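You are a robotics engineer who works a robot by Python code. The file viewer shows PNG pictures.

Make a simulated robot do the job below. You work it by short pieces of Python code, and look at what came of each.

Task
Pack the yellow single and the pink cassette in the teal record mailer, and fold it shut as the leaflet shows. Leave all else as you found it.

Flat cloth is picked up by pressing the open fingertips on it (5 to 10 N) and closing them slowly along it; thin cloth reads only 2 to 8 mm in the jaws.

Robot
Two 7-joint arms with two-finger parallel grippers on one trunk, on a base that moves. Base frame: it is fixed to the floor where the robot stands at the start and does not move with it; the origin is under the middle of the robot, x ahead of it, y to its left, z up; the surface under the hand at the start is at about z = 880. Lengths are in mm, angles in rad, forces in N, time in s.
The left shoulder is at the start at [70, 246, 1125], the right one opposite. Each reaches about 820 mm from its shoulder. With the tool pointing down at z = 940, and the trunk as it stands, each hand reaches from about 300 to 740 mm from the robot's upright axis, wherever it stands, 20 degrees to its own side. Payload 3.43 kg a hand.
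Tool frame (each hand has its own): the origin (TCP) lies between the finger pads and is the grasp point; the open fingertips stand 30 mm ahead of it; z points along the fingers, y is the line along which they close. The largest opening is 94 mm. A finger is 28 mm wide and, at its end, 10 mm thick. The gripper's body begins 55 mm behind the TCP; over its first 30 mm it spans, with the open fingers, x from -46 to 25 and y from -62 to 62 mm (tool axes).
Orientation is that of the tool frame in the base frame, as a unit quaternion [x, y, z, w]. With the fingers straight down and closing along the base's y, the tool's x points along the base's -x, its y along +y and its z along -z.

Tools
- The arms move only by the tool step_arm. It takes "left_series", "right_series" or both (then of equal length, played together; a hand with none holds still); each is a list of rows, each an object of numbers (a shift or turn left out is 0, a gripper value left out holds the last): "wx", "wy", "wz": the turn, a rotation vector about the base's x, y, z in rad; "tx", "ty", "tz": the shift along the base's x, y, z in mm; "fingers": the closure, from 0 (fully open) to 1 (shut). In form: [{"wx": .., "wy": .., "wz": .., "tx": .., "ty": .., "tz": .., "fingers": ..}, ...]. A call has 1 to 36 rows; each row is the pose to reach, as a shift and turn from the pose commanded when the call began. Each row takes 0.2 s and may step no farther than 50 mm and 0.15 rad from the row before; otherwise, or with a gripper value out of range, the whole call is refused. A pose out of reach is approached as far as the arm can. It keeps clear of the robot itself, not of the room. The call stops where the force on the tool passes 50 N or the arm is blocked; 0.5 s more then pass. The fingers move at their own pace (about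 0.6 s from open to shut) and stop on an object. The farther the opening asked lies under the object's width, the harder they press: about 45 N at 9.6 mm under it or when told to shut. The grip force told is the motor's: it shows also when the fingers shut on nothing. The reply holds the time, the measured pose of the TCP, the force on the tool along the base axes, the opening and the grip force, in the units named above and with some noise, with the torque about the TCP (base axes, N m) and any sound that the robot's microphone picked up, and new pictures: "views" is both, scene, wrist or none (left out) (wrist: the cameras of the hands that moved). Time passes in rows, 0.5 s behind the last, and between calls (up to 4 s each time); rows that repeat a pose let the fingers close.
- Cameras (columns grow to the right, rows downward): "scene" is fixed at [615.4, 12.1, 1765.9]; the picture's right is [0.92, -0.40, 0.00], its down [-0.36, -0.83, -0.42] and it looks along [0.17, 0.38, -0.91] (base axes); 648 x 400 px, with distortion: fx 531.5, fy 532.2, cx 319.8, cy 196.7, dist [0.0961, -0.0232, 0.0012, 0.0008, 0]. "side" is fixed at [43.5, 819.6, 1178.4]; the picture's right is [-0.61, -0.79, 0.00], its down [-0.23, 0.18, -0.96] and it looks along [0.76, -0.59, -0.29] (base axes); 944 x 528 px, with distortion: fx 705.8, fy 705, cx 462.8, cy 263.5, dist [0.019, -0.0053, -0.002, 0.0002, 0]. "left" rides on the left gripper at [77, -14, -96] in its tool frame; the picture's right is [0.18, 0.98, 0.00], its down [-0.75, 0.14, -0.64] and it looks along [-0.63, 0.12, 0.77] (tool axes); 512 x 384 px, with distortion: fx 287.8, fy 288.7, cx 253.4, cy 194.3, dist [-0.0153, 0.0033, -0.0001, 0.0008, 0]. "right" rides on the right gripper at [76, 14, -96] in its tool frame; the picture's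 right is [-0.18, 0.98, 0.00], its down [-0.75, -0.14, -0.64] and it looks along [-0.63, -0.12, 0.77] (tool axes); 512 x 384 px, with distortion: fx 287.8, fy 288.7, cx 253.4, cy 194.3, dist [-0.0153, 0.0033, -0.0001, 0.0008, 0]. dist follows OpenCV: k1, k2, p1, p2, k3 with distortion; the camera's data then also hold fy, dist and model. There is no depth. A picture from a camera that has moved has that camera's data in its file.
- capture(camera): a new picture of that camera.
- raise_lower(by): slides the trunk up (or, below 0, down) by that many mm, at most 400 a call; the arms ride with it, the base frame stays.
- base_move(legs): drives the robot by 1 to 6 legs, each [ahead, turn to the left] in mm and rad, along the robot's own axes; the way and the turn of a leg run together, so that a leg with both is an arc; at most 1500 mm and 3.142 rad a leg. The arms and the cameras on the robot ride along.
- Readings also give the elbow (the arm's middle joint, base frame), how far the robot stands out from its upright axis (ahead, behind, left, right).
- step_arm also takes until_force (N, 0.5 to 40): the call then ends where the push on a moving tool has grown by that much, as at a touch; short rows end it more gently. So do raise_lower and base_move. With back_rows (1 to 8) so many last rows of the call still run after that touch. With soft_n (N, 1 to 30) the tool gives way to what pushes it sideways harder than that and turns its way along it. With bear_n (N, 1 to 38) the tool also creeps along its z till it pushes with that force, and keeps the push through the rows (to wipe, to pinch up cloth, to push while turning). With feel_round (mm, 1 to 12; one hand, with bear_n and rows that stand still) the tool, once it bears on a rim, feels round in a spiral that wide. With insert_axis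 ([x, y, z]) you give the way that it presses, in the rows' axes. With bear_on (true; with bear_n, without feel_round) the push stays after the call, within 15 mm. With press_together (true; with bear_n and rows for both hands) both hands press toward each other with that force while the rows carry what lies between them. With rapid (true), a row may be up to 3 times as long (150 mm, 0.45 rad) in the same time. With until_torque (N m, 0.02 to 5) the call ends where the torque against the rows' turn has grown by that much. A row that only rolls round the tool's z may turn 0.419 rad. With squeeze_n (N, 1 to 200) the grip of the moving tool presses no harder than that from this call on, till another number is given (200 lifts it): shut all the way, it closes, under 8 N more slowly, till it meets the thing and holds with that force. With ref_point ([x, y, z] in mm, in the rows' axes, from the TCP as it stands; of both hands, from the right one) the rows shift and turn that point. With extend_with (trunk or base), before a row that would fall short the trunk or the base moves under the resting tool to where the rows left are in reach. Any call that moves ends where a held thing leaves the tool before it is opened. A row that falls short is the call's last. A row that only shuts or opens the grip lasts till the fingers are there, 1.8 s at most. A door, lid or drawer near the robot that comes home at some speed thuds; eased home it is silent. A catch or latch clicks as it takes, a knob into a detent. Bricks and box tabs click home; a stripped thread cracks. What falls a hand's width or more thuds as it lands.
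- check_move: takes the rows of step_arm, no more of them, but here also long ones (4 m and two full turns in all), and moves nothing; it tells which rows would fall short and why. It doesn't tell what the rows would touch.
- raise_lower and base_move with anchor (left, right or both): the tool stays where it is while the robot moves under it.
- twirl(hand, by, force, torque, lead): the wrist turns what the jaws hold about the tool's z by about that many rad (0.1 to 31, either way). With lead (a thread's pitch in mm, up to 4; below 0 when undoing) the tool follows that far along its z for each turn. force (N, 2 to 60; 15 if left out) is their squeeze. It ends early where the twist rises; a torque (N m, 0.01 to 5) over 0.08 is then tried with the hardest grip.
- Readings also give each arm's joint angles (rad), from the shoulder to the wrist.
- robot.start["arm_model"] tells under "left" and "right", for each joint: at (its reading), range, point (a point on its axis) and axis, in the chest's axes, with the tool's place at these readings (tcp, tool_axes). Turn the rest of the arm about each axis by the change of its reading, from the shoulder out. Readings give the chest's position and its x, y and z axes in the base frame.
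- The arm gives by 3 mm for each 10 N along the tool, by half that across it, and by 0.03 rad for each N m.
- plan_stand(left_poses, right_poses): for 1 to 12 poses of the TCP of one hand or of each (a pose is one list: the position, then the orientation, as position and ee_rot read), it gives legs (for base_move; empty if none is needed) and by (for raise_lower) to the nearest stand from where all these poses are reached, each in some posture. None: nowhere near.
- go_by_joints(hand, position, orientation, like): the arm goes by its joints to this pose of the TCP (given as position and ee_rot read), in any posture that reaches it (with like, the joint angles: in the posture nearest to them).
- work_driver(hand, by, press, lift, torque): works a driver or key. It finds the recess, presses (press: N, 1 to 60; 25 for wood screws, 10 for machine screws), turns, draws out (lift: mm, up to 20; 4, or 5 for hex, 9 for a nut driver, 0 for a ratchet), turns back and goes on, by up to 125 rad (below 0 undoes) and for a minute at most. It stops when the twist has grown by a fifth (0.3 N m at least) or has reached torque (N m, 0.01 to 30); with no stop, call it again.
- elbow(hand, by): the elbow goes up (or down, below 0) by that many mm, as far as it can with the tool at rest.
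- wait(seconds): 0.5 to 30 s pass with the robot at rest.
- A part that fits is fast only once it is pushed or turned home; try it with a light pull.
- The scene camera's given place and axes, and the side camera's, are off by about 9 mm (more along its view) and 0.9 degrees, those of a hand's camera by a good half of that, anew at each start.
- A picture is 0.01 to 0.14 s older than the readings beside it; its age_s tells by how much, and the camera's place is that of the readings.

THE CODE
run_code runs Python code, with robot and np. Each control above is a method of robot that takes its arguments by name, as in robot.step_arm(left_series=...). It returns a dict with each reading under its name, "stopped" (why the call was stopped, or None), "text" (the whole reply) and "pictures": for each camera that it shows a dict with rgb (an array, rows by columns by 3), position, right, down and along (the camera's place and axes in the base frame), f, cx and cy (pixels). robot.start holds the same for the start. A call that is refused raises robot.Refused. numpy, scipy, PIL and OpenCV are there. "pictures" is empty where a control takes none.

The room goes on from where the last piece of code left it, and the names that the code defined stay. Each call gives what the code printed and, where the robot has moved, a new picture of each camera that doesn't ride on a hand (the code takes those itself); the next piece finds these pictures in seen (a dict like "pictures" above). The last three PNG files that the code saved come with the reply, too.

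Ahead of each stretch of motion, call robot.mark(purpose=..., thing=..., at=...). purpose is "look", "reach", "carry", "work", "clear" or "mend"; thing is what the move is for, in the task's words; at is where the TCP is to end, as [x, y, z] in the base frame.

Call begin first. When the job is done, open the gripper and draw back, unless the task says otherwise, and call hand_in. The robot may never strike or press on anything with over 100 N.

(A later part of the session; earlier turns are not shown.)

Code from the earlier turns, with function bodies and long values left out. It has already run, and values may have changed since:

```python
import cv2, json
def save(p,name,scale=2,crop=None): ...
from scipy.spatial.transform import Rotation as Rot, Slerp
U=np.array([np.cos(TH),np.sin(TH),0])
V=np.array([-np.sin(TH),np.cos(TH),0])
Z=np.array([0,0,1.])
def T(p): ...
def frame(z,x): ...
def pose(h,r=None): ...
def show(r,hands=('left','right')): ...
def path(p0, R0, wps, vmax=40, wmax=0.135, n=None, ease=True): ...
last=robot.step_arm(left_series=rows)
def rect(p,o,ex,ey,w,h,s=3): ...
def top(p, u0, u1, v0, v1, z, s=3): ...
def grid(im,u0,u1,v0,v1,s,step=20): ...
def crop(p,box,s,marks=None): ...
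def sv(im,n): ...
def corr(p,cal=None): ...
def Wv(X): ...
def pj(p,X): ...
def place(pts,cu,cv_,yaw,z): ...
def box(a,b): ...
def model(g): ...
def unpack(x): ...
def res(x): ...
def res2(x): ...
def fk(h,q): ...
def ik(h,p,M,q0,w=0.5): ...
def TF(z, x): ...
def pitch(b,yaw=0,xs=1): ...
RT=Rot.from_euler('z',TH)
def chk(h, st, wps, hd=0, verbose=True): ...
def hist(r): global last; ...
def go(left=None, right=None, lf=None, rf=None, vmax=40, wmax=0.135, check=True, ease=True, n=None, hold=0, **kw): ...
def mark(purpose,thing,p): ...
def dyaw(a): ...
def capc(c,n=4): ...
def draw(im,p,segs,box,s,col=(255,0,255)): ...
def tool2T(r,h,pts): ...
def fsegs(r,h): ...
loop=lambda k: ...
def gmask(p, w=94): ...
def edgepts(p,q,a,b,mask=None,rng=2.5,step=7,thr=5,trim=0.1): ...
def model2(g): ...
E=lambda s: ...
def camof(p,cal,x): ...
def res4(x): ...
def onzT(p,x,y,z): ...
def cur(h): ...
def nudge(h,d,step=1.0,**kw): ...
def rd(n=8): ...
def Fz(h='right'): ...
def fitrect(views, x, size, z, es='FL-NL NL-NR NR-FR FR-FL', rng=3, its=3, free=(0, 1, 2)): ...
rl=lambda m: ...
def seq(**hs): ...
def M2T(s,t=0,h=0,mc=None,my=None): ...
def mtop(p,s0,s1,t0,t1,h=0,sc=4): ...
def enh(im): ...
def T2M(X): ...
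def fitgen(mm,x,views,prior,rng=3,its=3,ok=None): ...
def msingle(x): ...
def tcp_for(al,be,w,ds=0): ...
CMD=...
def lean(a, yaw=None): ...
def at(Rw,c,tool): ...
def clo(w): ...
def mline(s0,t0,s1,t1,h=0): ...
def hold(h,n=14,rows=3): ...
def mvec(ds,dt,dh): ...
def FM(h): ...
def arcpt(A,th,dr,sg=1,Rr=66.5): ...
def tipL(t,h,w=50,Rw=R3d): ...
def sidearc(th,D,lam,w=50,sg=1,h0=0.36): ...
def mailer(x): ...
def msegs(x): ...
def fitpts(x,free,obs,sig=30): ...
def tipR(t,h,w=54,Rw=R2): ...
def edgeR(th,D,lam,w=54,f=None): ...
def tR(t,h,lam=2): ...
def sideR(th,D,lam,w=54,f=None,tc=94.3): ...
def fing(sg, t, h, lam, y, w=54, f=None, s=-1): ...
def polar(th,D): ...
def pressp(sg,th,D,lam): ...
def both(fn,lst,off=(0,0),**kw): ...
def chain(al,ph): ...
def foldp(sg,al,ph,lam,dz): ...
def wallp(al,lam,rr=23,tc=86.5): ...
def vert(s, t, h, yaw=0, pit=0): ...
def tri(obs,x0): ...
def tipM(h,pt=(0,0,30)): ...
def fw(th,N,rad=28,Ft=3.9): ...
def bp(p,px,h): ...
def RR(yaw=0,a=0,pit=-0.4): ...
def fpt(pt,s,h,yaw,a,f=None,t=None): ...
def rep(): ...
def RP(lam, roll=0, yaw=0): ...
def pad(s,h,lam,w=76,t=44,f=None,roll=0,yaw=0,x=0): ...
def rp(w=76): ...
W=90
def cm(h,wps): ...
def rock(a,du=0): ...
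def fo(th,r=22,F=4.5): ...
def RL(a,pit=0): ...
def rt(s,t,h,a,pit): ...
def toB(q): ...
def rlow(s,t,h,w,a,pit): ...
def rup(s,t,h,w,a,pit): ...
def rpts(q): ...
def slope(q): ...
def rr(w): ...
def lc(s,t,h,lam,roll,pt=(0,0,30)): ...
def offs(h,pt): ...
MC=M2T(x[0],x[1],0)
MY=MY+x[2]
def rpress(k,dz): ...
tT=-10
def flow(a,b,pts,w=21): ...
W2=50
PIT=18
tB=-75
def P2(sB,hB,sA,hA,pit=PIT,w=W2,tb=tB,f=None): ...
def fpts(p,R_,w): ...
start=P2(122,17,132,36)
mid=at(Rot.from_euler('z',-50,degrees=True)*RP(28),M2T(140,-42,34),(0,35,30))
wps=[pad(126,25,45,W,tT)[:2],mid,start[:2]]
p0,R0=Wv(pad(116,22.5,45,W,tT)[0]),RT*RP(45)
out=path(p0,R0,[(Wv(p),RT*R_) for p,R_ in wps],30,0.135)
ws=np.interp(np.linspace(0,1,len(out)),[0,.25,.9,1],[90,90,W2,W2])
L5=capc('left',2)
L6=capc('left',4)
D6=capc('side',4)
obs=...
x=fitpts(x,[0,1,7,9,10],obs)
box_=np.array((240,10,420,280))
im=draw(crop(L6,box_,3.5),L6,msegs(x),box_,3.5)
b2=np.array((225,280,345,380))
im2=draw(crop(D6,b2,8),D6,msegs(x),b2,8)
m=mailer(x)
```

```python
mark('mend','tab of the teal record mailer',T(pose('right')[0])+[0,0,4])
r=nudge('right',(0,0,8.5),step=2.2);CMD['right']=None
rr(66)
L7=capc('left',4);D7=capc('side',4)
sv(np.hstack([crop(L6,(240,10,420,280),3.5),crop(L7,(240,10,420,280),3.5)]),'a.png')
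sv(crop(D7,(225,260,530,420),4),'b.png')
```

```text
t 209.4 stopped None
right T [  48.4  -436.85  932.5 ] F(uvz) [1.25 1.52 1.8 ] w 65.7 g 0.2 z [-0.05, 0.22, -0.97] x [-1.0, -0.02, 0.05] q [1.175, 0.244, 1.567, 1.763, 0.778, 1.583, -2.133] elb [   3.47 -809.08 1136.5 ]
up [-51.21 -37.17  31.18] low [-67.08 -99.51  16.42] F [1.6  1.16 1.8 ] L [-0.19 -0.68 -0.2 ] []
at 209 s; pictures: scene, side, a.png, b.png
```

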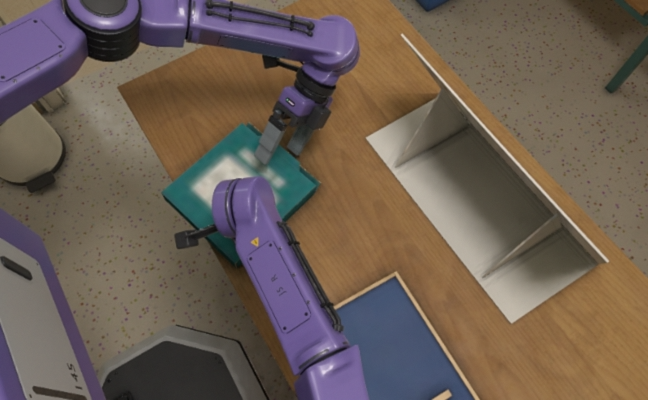

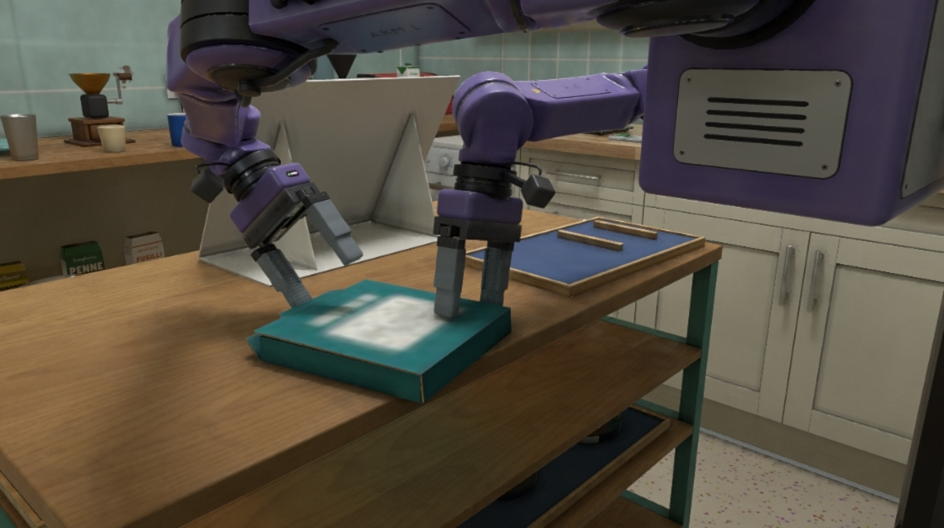

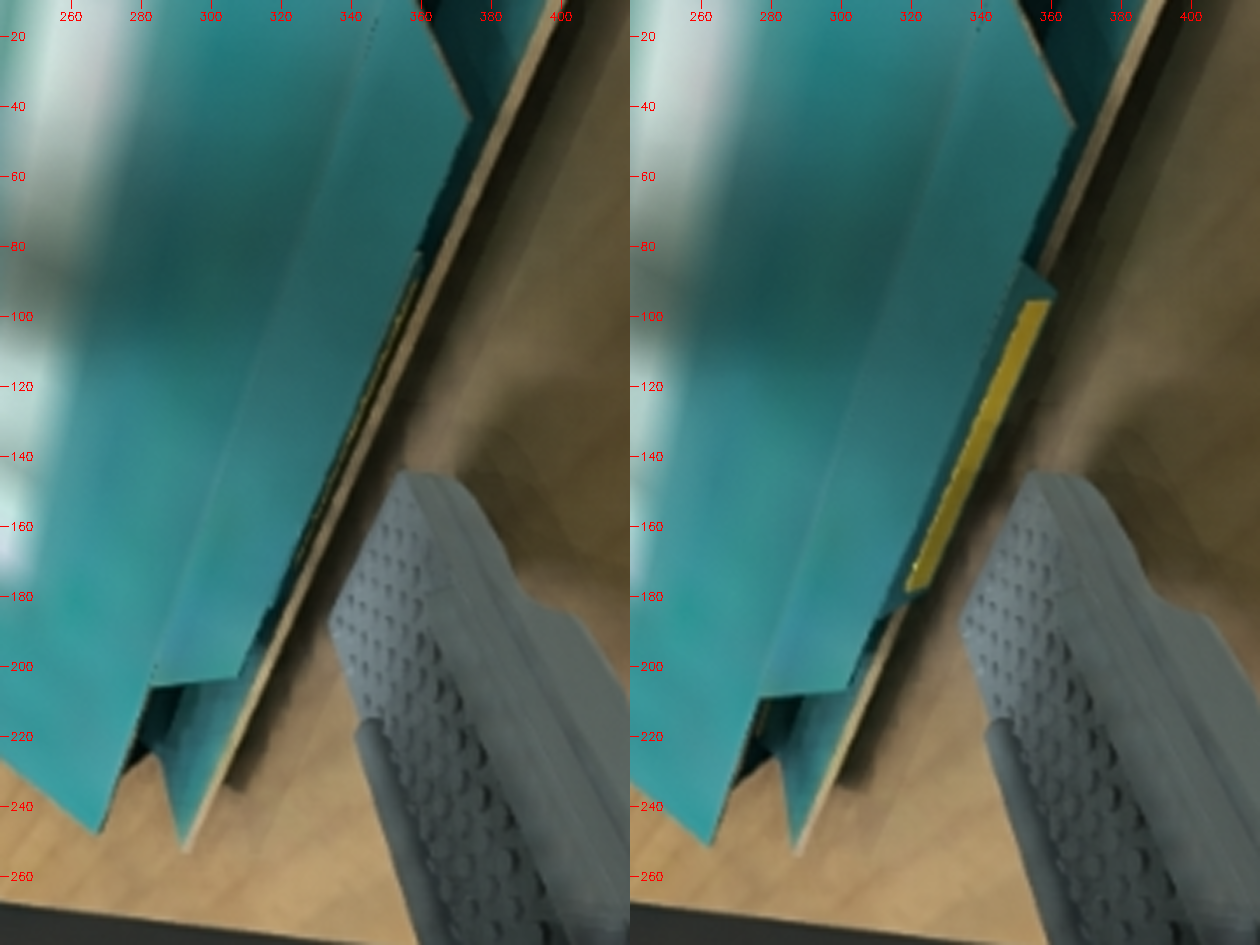

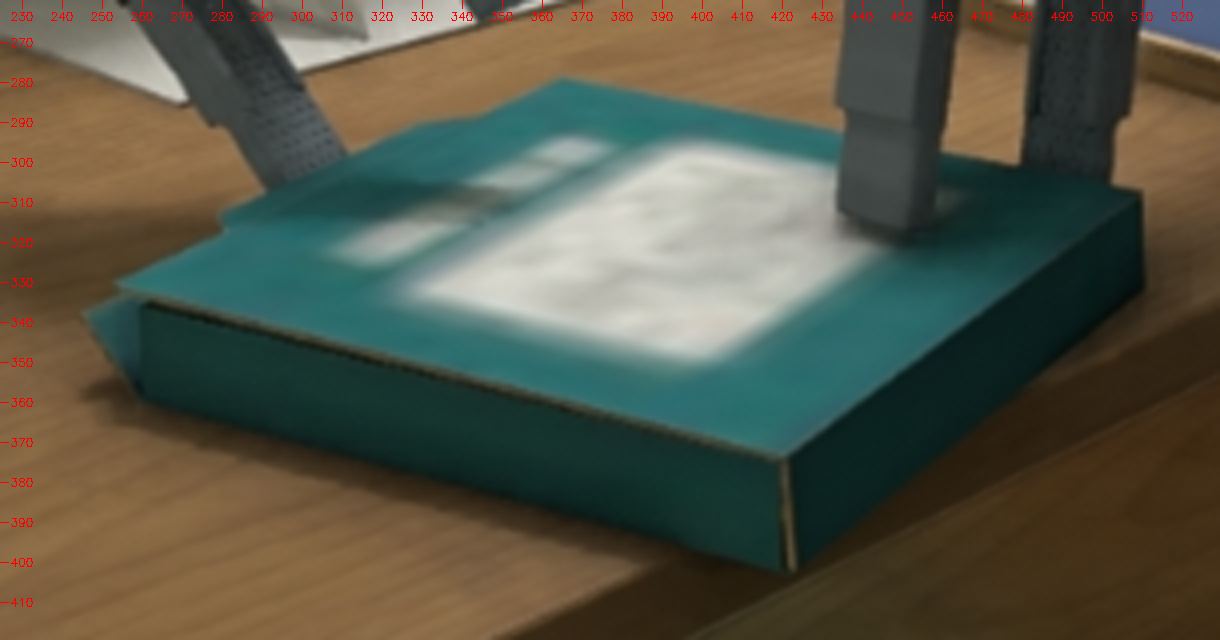

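```python
x7=x.copy();x7[11]=65;x7[9]=89.5;x7[7]=48
obs=[(L7,{'dR':(262.5,251),'lL':(366.5,45.5),'lR':(301.5,206.5),'l0R':(277,208.5),'fR':(286.5,253.5),'tL':(361.5,93.5),'t0L':(352,84),'tR':(319,181.5),'t0R':(310,186.5)}),(D7,{'fL':(246.3,338.3),'dL':(254.5,331.5)})]
x7=fitpts(x7,[0,1,7,8,9,10,11],obs)
im=draw(crop(L7,box_,3.5),L7,msegs(x7),box_,3.5)
im2=draw(crop(D7,b2,8),D7,msegs(x7),b2,8)
sv(im,'a.png');sv(im2,'b.png')
m=mailer(x7)
for k in('l0R','lR','tR','fR','bFR'):print(k,T2M(m[k]))
```

```text
x [-1.88  1.08 -0.3  93.   75.   90.   70.   46.73 91.59 87.7  -0.26 71.68] res [ 0.  -0.2  0.2  0.3 -0.3  1.1  0.  -1.4  0.3 -0.6  0.1 -0.2 -1.8  2.8  5.2 -2.6 -0.  -0.4 -0.1 -0.9 -0.6 -1.1]
l0R [100.12 -53.45  30.63]
lR [114.88 -42.53  30.88]
tR [117.95 -23.55  22.39]
fR [113.31 -94.82  19.59]
bFR [ 94.12 -94.72  -0.8 ]
at 209 s; pictures: a.png, b.png
```

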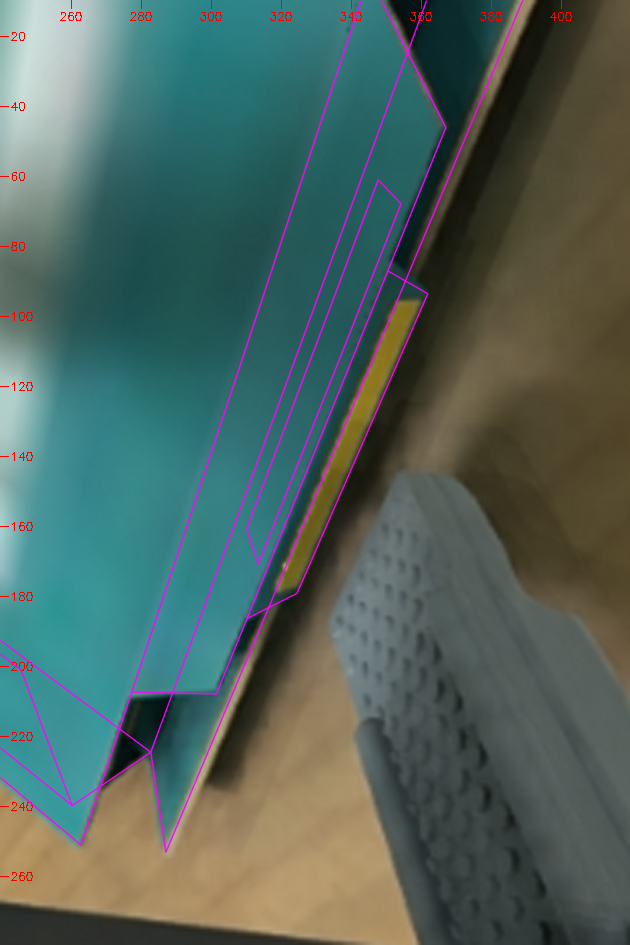

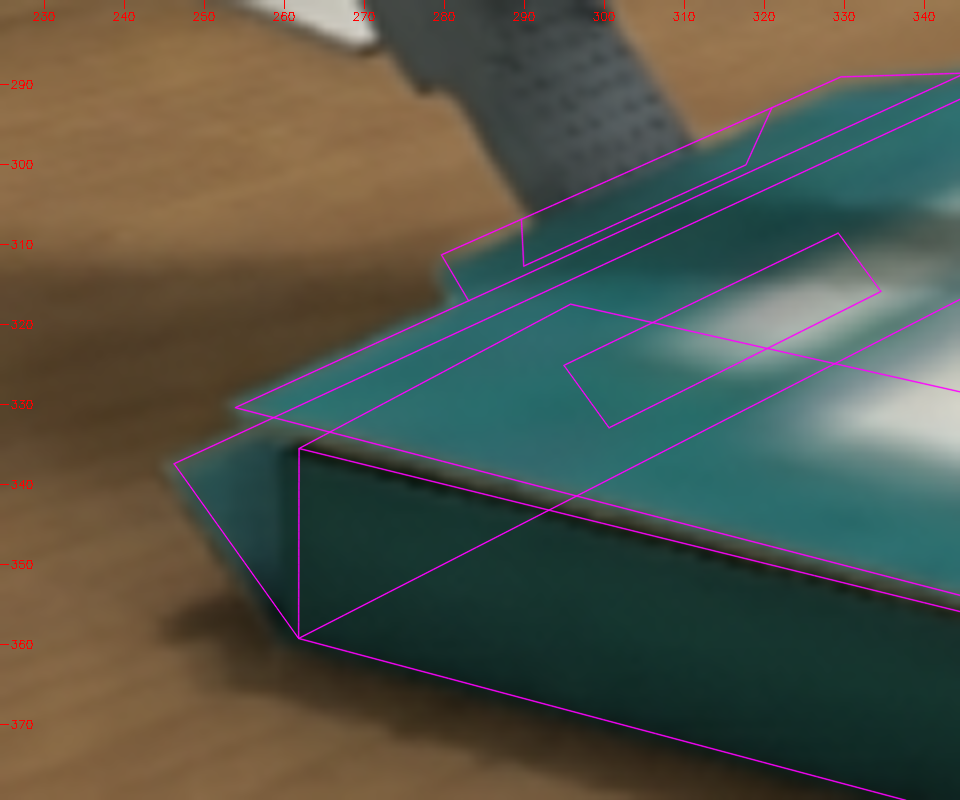

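```python
mark('work','lid of the teal record mailer',T(pose('right')[0])-[0,0,2])
r=hold('right',18);rr(66)
L8=capc('left',4)
sv(np.hstack([crop(L7,(240,10,420,280),3.5),crop(L8,(240,10,420,280),3.5)]),'a.png')
start=P2(119,14.5,129,31.5,pit=17)
mid=at(Rot.from_euler('z',-48,degrees=True)*RP(26),M2T(139,-42,33),(0,35,30))
wps=[mid,start[:2]]
p0,R0=CMD['left']
out=path(p0,R0,[(Wv(p),RT*R_) for p,R_ in wps],30,0.135)
ws=np.interp(np.linspace(0,1,len(out)),np.linspace(0,1,5),[90,82,66,W2,W2])
for (p,R_),w in zip(out,ws):
    Q=fpts(T(p),RT.inv()*R_,w);near=Q[Q[:,0]<122]
    print(T2M(T(p)).round(0),'w',round(w),'minh',Q[:,2].min().round(1),'minh(s<122)',near[:,2].min().round(1) if len(near) else None,'B smin',Q[:12,0].min().round(1),'cam',(T(p)+(RT.inv()*R_).apply([77,-14,-96])).round(0),'wr',(T(p)+(RT.inv()*R_).apply([0,0,-205])).round(0))
```

```text
t 210.2 stopped None
right T [  48.56 -436.47  931.4 ] F(uvz) [ 0.2  -1.95 13.9 ] w 66.0 g 0.7 z [-0.05, 0.24, -0.97] x [-1.0, -0.02, 0.04] q [1.164, 0.253, 1.567, 1.766, 0.771, 1.56, -2.128] elb [   4.72 -814.03 1134.7 ]
up [-50.69 -36.56  30.67] low [-66.46 -98.69  14.92] F [-0.3  -1.94 13.9 ] L [-0.03 -0.31  0.6 ] []
[111. -11.  76.] w 90 minh 17.7 minh(s<122) 82.0 B smin 125.2 cam [ 232. -246. 1038.] wr [ 326. -305. 1113.]
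[113. -13.  76.] w 88 minh 19.1 minh(s<122) 79.1 B smin 126.4 cam [ 241. -251. 1039.] wr [ 325. -321. 1117.]
[116. -16.  76.] w 85 minh 20.6 minh(s<122) 76.3 B smin 127.4 cam [ 250. -258. 1040.] wr [ 322. -336. 1122.]
[118. -18.  76.] w 83 minh 22.1 minh(s<122) 73.6 B smin 128.2 cam [ 259. -265. 1041.] wr [ 318. -350. 1126.]
[120. -21.  76.] w 80 minh 23.9 minh(s<122) 70.6 B smin 128.4 cam [ 267. -273. 1043.] wr [ 312. -364. 1130.]
[123. -24.  76.] w 75 minh 26.0 minh(s<122) 67.5 B smin 128.2 cam [ 274. -282. 1044.] wr [ 305. -377. 1134.]
[125. -27.  75.] w 71 minh 28.0 minh(s<122) 64.7 B smin 128.0 cam [ 280. -291. 1046.] wr [ 297. -388. 1137.]
[128. -30.  75.] w 66 minh 29.0 minh(s<122) 62.2 B smin 126.8 cam [ 288. -299. 1045.] wr [ 292. -395. 1139.]
[130. -33.  73.] w 61 minh 28.1 minh(s<122) 58.6 B smin 124.4 cam [ 299. -306. 1040.] wr [ 294. -398. 1138.]
[133. -36.  71.] w 57 minh 26.0 minh(s<122) 56.8 B smin 122.5 cam [ 308. -314. 1034.] wr [ 296. -401. 1135.]
[136. -40.  67.] w 52 minh 23.1 minh(s<122) 31.4 B smin 121.1 cam [ 317. -324. 1027.] wr [ 298. -404. 1132.]
[138. -43.  62.] w 50 minh 19.1 minh(s<122) 24.5 B smin 120.5 cam [ 326. -333. 1019.] wr [ 300. -407. 1128.]
[141. -47.  57.] w 50 minh 14.2 minh(s<122) 20.7 B smin 120.4 cam [ 333. -344. 1010.] wr [ 302. -410. 1123.]
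[144. -51.  51.] w 50 minh 9.2 minh(s<122) 16.6 B smin 119.4 cam [ 340. -355. 1002.] wr [ 304. -413. 1118.]
[145. -53.  48.] w 50 minh 6.6 minh(s<122) 14.5 B smin 119.0 cam [ 343. -361.  998.] wr [ 305. -414. 1116.]
at 210 s; pictures: scene, side, a.png
```

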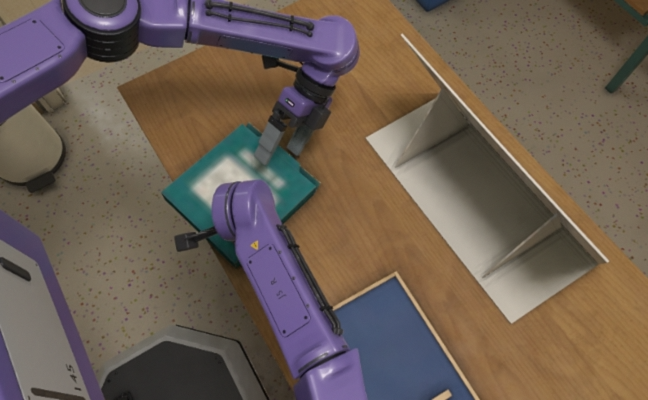

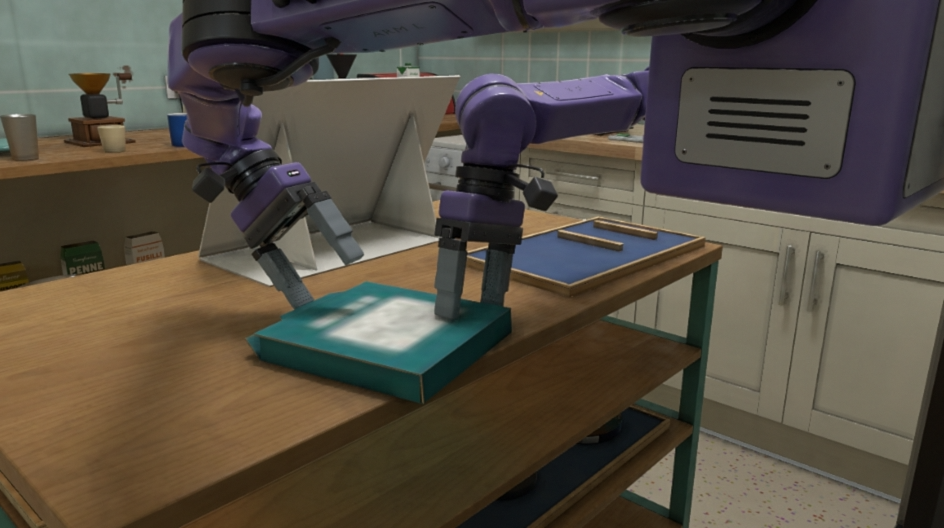

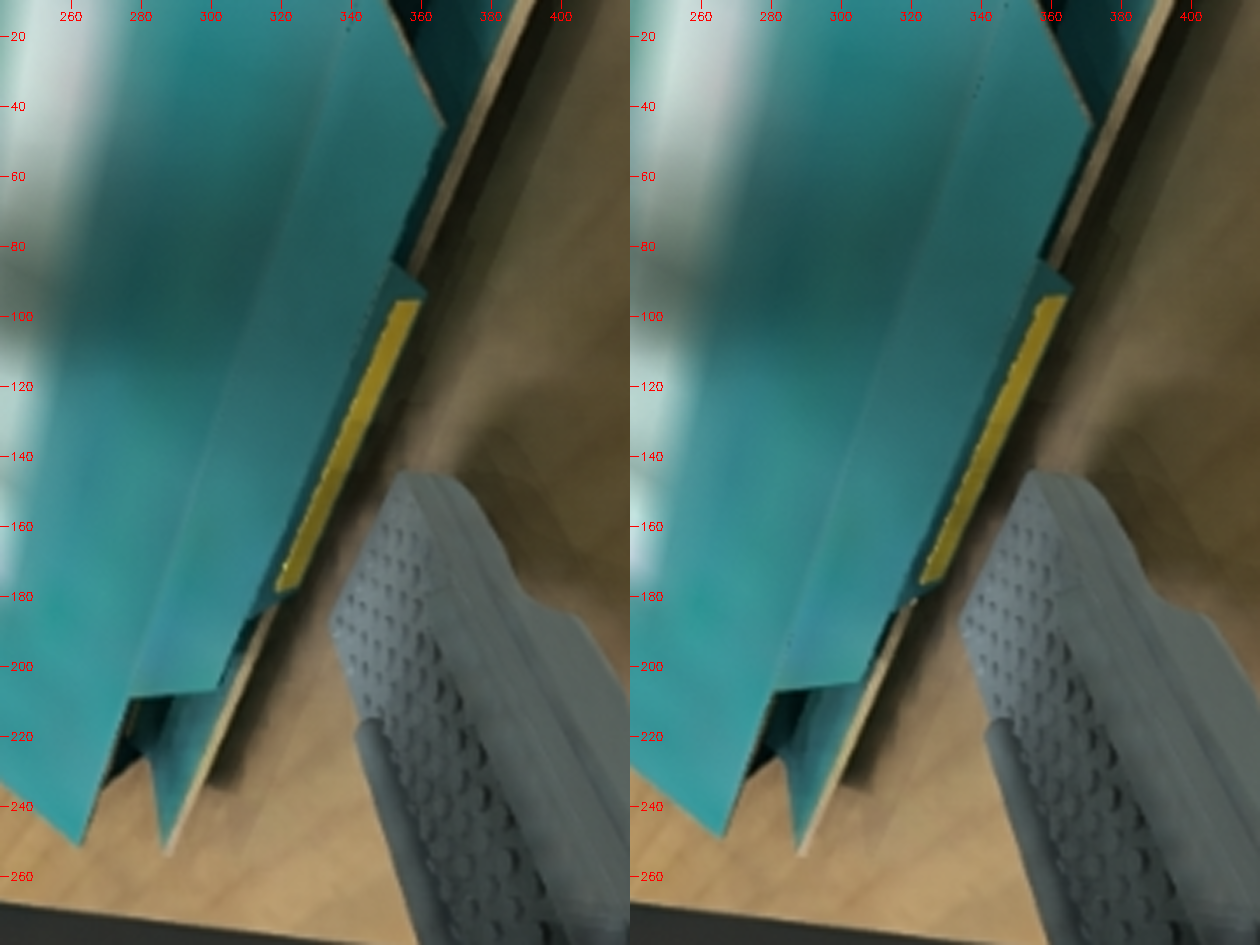

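```python
mark('reach','front wall and lock flap of the teal record mailer',start[0])
r=go(left=wps,lf=[clo(w) for w in (90,82,66,W2,W2)],vmax=30)
def r2(w=W2):
    print('B',tipM('left',(-14,w/2+10,30)),'A',tipM('left',(-14,-w/2,30)),'F',FM('left'),'tq',np.round(T2M(MC+[np.dot(last['left_torque'],a) for a in(U,V,Z)]),2),'R',FM('right'),'w',last['left_width'])
r2()
L9=capc('left',4)
bx=np.array((0,0,512,384))
x8=x7.copy();x8[8]=90.5;x8[9]=89.6
im=draw(crop(L9,bx,2.5),L9,msegs(x8)+fsegs(last,'left'),bx,2.5);sv(im,'a.png');save(L9,'b.png',2.5)
```

```text
t 214.0 stopped None
left T [ 239.31 -365.02  928.4 ] F(uvz) [-0.33  0.46  0.6 ] w 49.7 g 0.1 z [-0.31, 0.25, -0.92] x [0.95, 0.16, -0.28] q [1.285, 0.284, 1.62, 0.942, -0.958, -2.248, -1.518] elb [  31.96 -226.37 1171.6 ]
B [117.24 -76.33  15.37] A [127.13 -19.63  32.32] F [-0.21  0.53  0.6 ] tq [0.01 0.01 0.02] R [ 0.5  -1.85 17.3 ] w 49.7
at 214 s; pictures: scene, side, a.png, b.png
```

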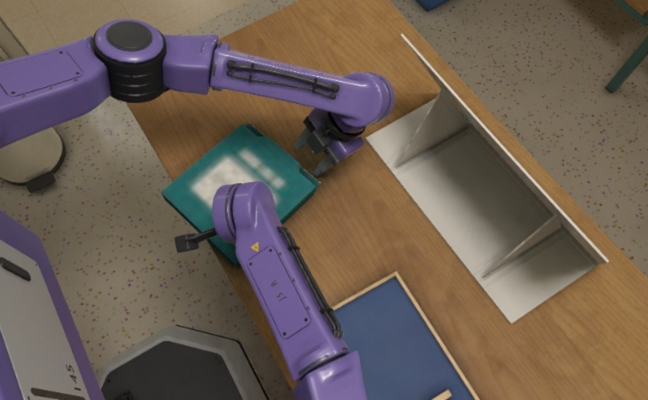

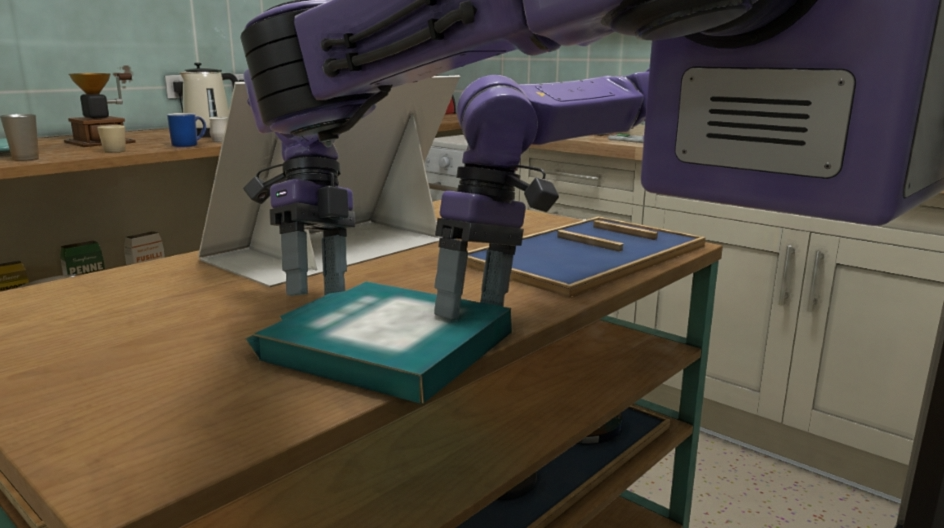

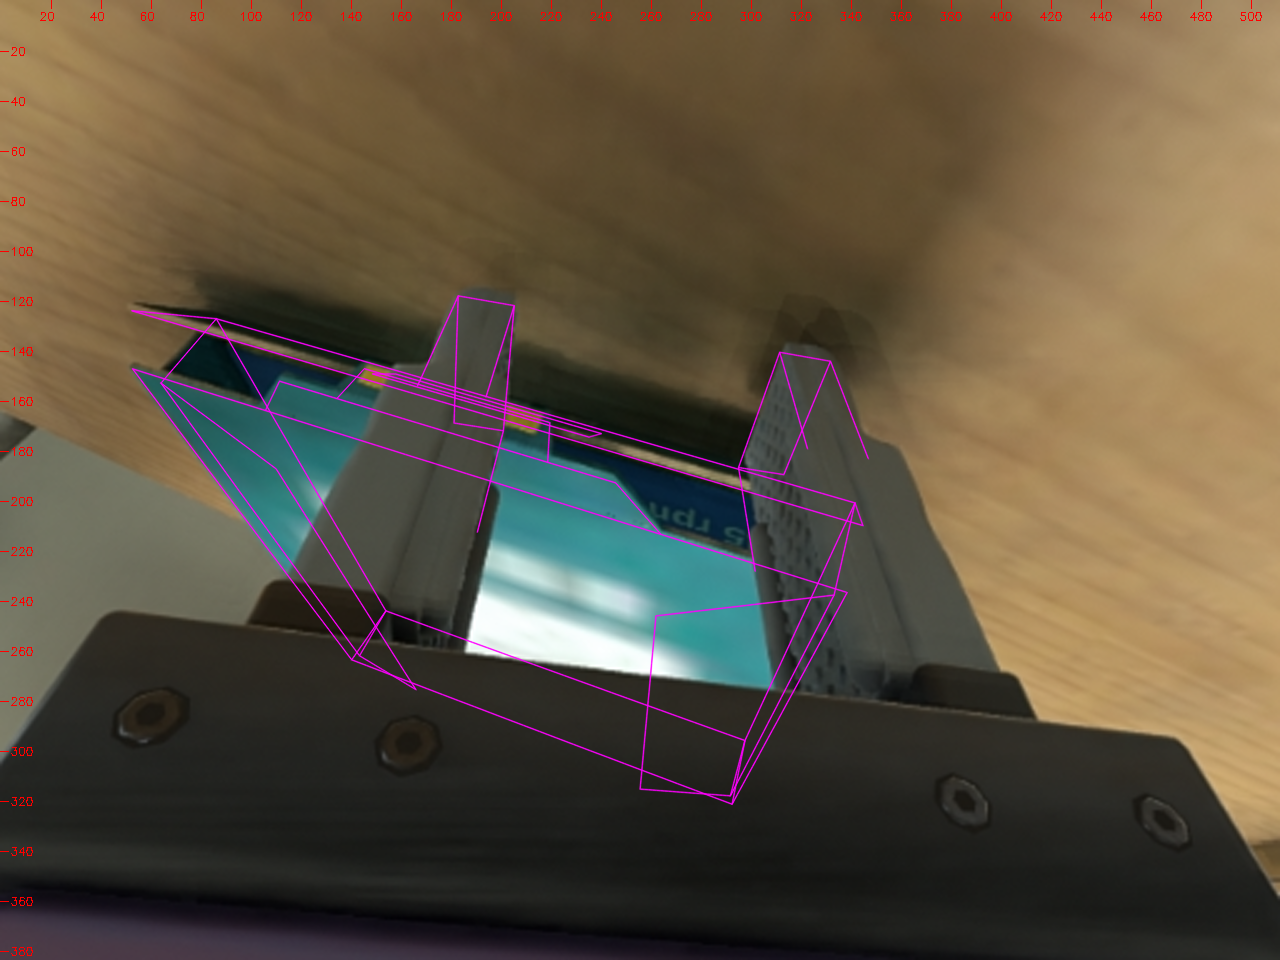

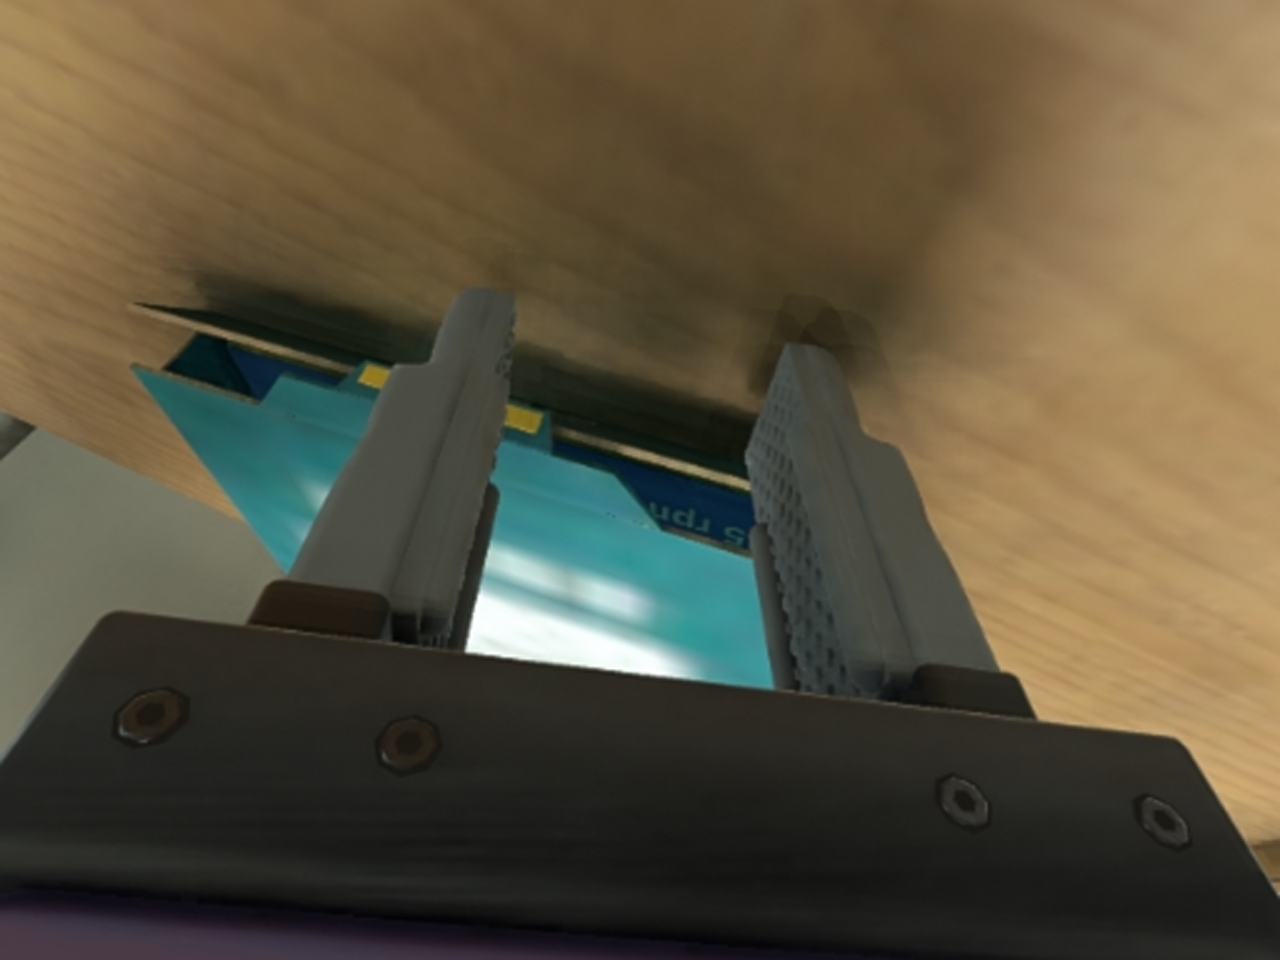

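```python
bx2=np.array((40,105,350,245))
sv(crop(L9,bx2,4.4),'a.png')
P0=robot.start['pictures']['scene'];save(P0,'b.png',2)
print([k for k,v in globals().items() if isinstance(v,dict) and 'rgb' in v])
```

```text
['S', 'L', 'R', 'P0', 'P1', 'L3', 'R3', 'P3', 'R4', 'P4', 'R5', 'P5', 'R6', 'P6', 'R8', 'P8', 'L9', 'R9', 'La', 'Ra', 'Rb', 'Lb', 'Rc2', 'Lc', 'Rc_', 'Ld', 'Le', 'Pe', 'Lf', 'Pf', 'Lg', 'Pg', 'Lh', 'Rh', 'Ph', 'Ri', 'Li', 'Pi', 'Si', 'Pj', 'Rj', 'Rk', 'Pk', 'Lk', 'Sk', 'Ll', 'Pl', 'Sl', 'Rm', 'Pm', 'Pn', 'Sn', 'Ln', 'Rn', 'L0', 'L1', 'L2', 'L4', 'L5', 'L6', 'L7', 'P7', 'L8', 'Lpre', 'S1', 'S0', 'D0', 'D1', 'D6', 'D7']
at 214 s; pictures: a.png, b.png
```

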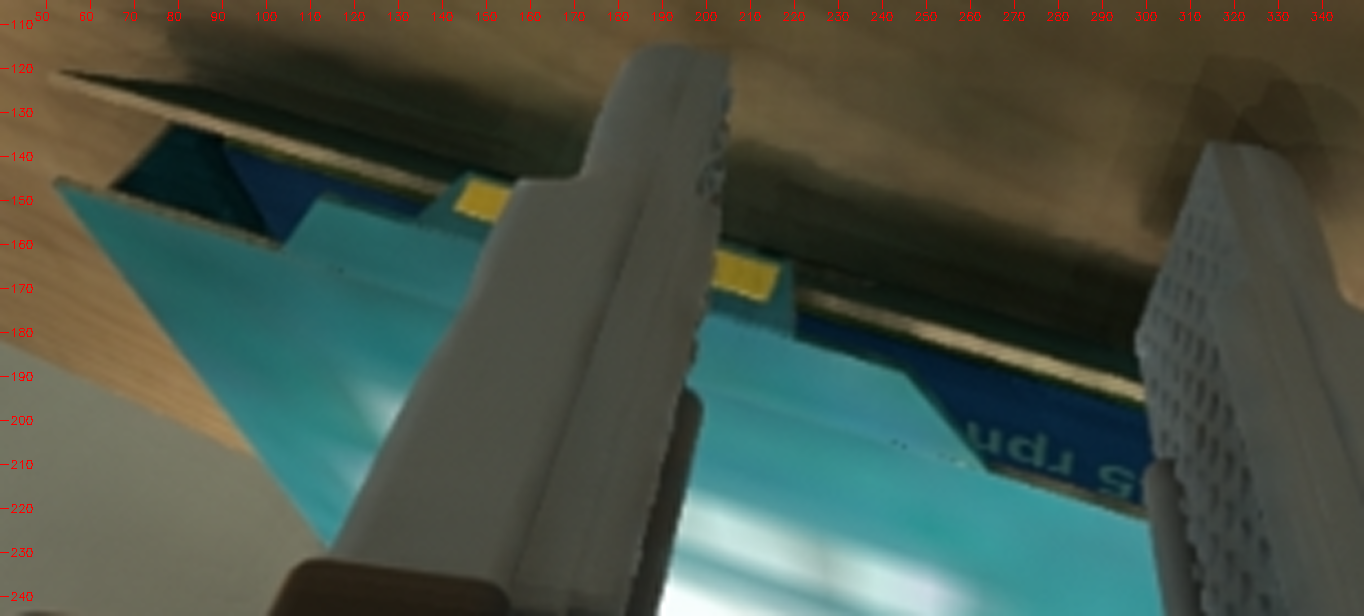

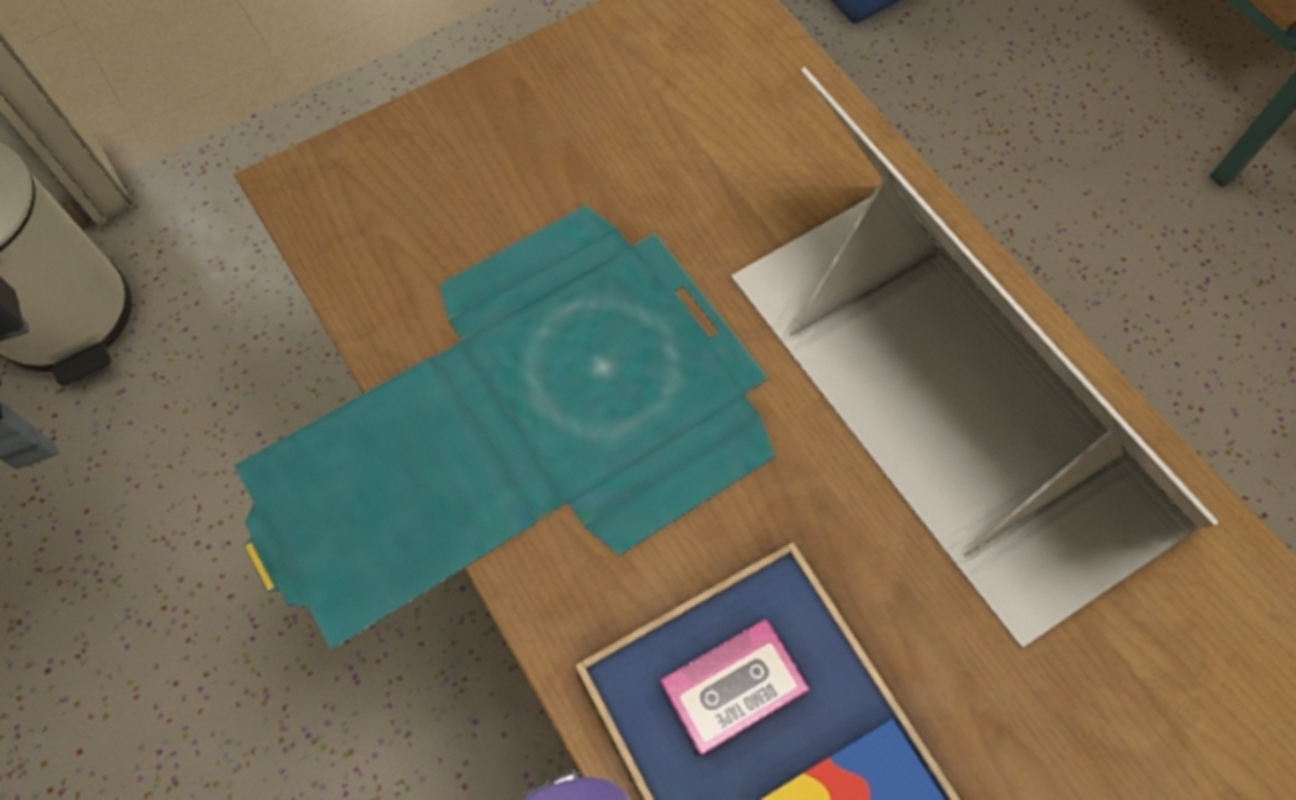

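```python
ims=[cv2.resize(np.ascontiguousarray(globals()[k]['rgb']),(512,384)) for k in ('R3','R4','R5','R6','P5','P6')]
sv(np.vstack([np.hstack(ims[:3]),np.hstack(ims[3:])]),'a.png')
save(robot.start['pictures']['side'],'b.png',1.5)
D9=capc('side',4)
obs=[(L9,{'dL':(52.5,145.5),'fL':(52,121.5),'lL':(113,149.5),'l0L':(104,161),'lR':(245,189),'l0R':(264,211.5),'tL':(146,144),'tR':(220,164.5),'t0L':(134,154.5),'t0R':(220.5,181)})]
x9=fitpts(x8,[0,1,2,7,9,10,11],obs)
m=mailer(x9)
for k in('l0R','lR','tR','fR','bFR'):print(k,T2M(m[k]))
for n,pt,px in(('B in lead',(-14,25,30),(297.5,182)),('B in trail',(14,25,30),(314.5,137)),('A in trail',(14,-25,30),(205,117))):
    print(n,pj(corr(L9),tool2T(last,'left',[pt]))[0],px)
```

```text
x [-0.96  1.   -0.17 93.   75.   90.   70.   45.05 90.5  89.76  4.13 66.89] res [-0.3 -0.  -0.6 -0.1 -0.9 -0.7  1.3  1.   1.4 -0.1 -0.2 -0.3 -0.1 -0.3  0.   0.4  1.   1.2 -1.3 -0.2]
l0R [100.64 -53.3   27.28]
lR [115.33 -42.34  26.16]
tR [118.27 -23.35  17.63]
fR [115.05 -94.64  19.02]
bFR [ 95.27 -94.58  -0.8 ]
B in lead [295.   186.37] (297.5, 182)
B in trail [311.5  140.28] (314.5, 137)
A in trail [204.67 121.51] (205, 117)
at 214 s; pictures: a.png, b.png
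```

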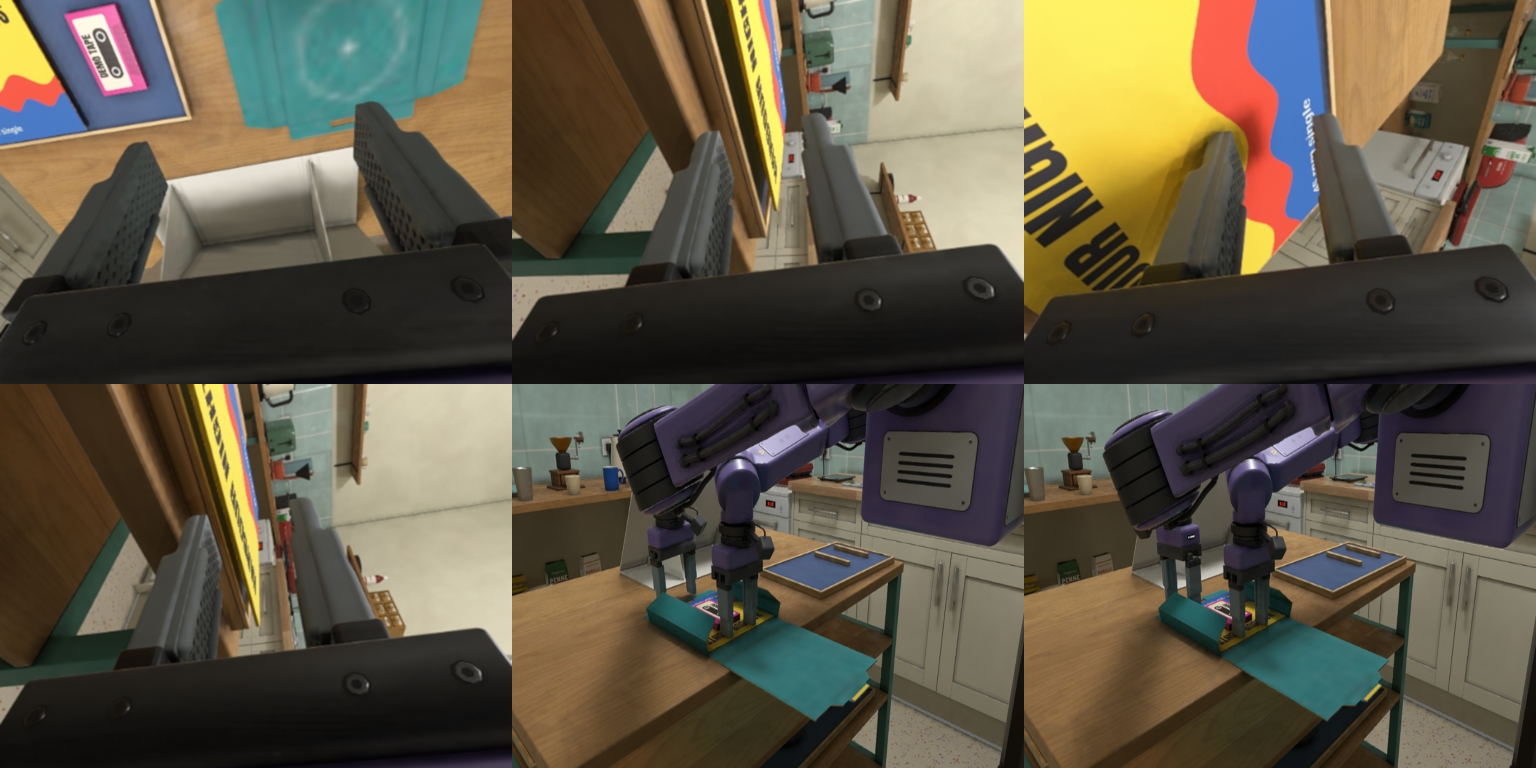

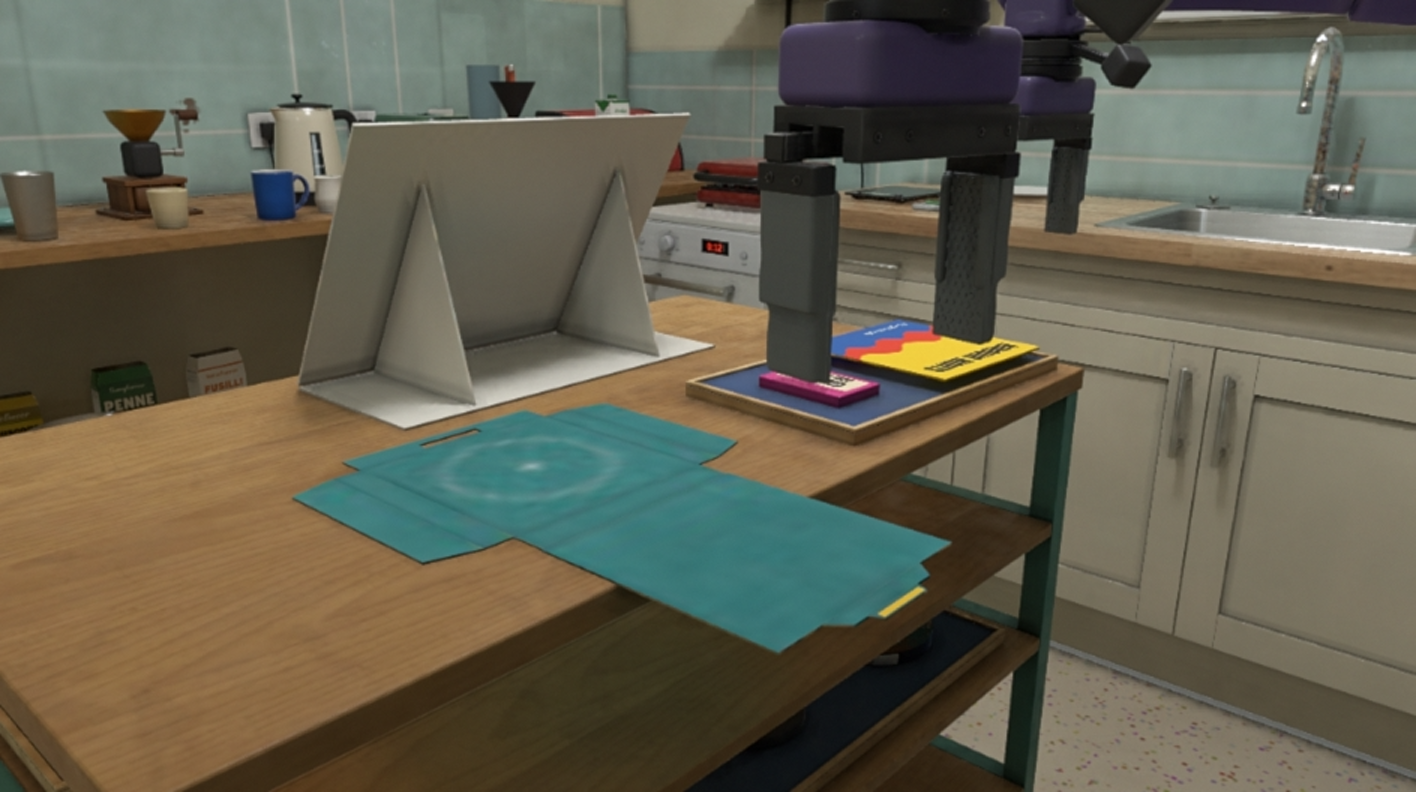

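```python
def Q(sB,hB,sA=None,hA=None,pit=17): return P2(sB,hB,sB+10 if sA is None else sA,hB+17 if hA is None else hA,pit=pit)
mark('work','front wall of the teal record mailer',Q(105,19)[0])
r=seq(left=[Q(117,13.6),Q(114.8,13.6),Q(112.4,14.6),Q(110,16),Q(107.5,17.6),Q(105,19)])
r2()
La=capc('left',4)
sv(crop(La,bx2,4.4),'a.png')
```

```text
t 215.6 stopped None
left T [ 227.43 -367.21  931.6 ] F(uvz) [1.86 0.22 0.6 ] w 49.5 g 0.0 z [-0.31, 0.25, -0.92] x [0.95, 0.16, -0.28] q [1.295, 0.328, 1.599, 1.042, -0.927, -2.25, -1.457] elb [  25.94 -212.47 1171.7 ]
B [105.25 -75.46  18.53] A [115.12 -18.75  35.47] F [ 1.85 -0.26  0.6 ] tq [-0.02 -0.    0.02] R [-1.15 -1.9  17.2 ] w 49.5
at 216 s; pictures: scene, side, a.png
```

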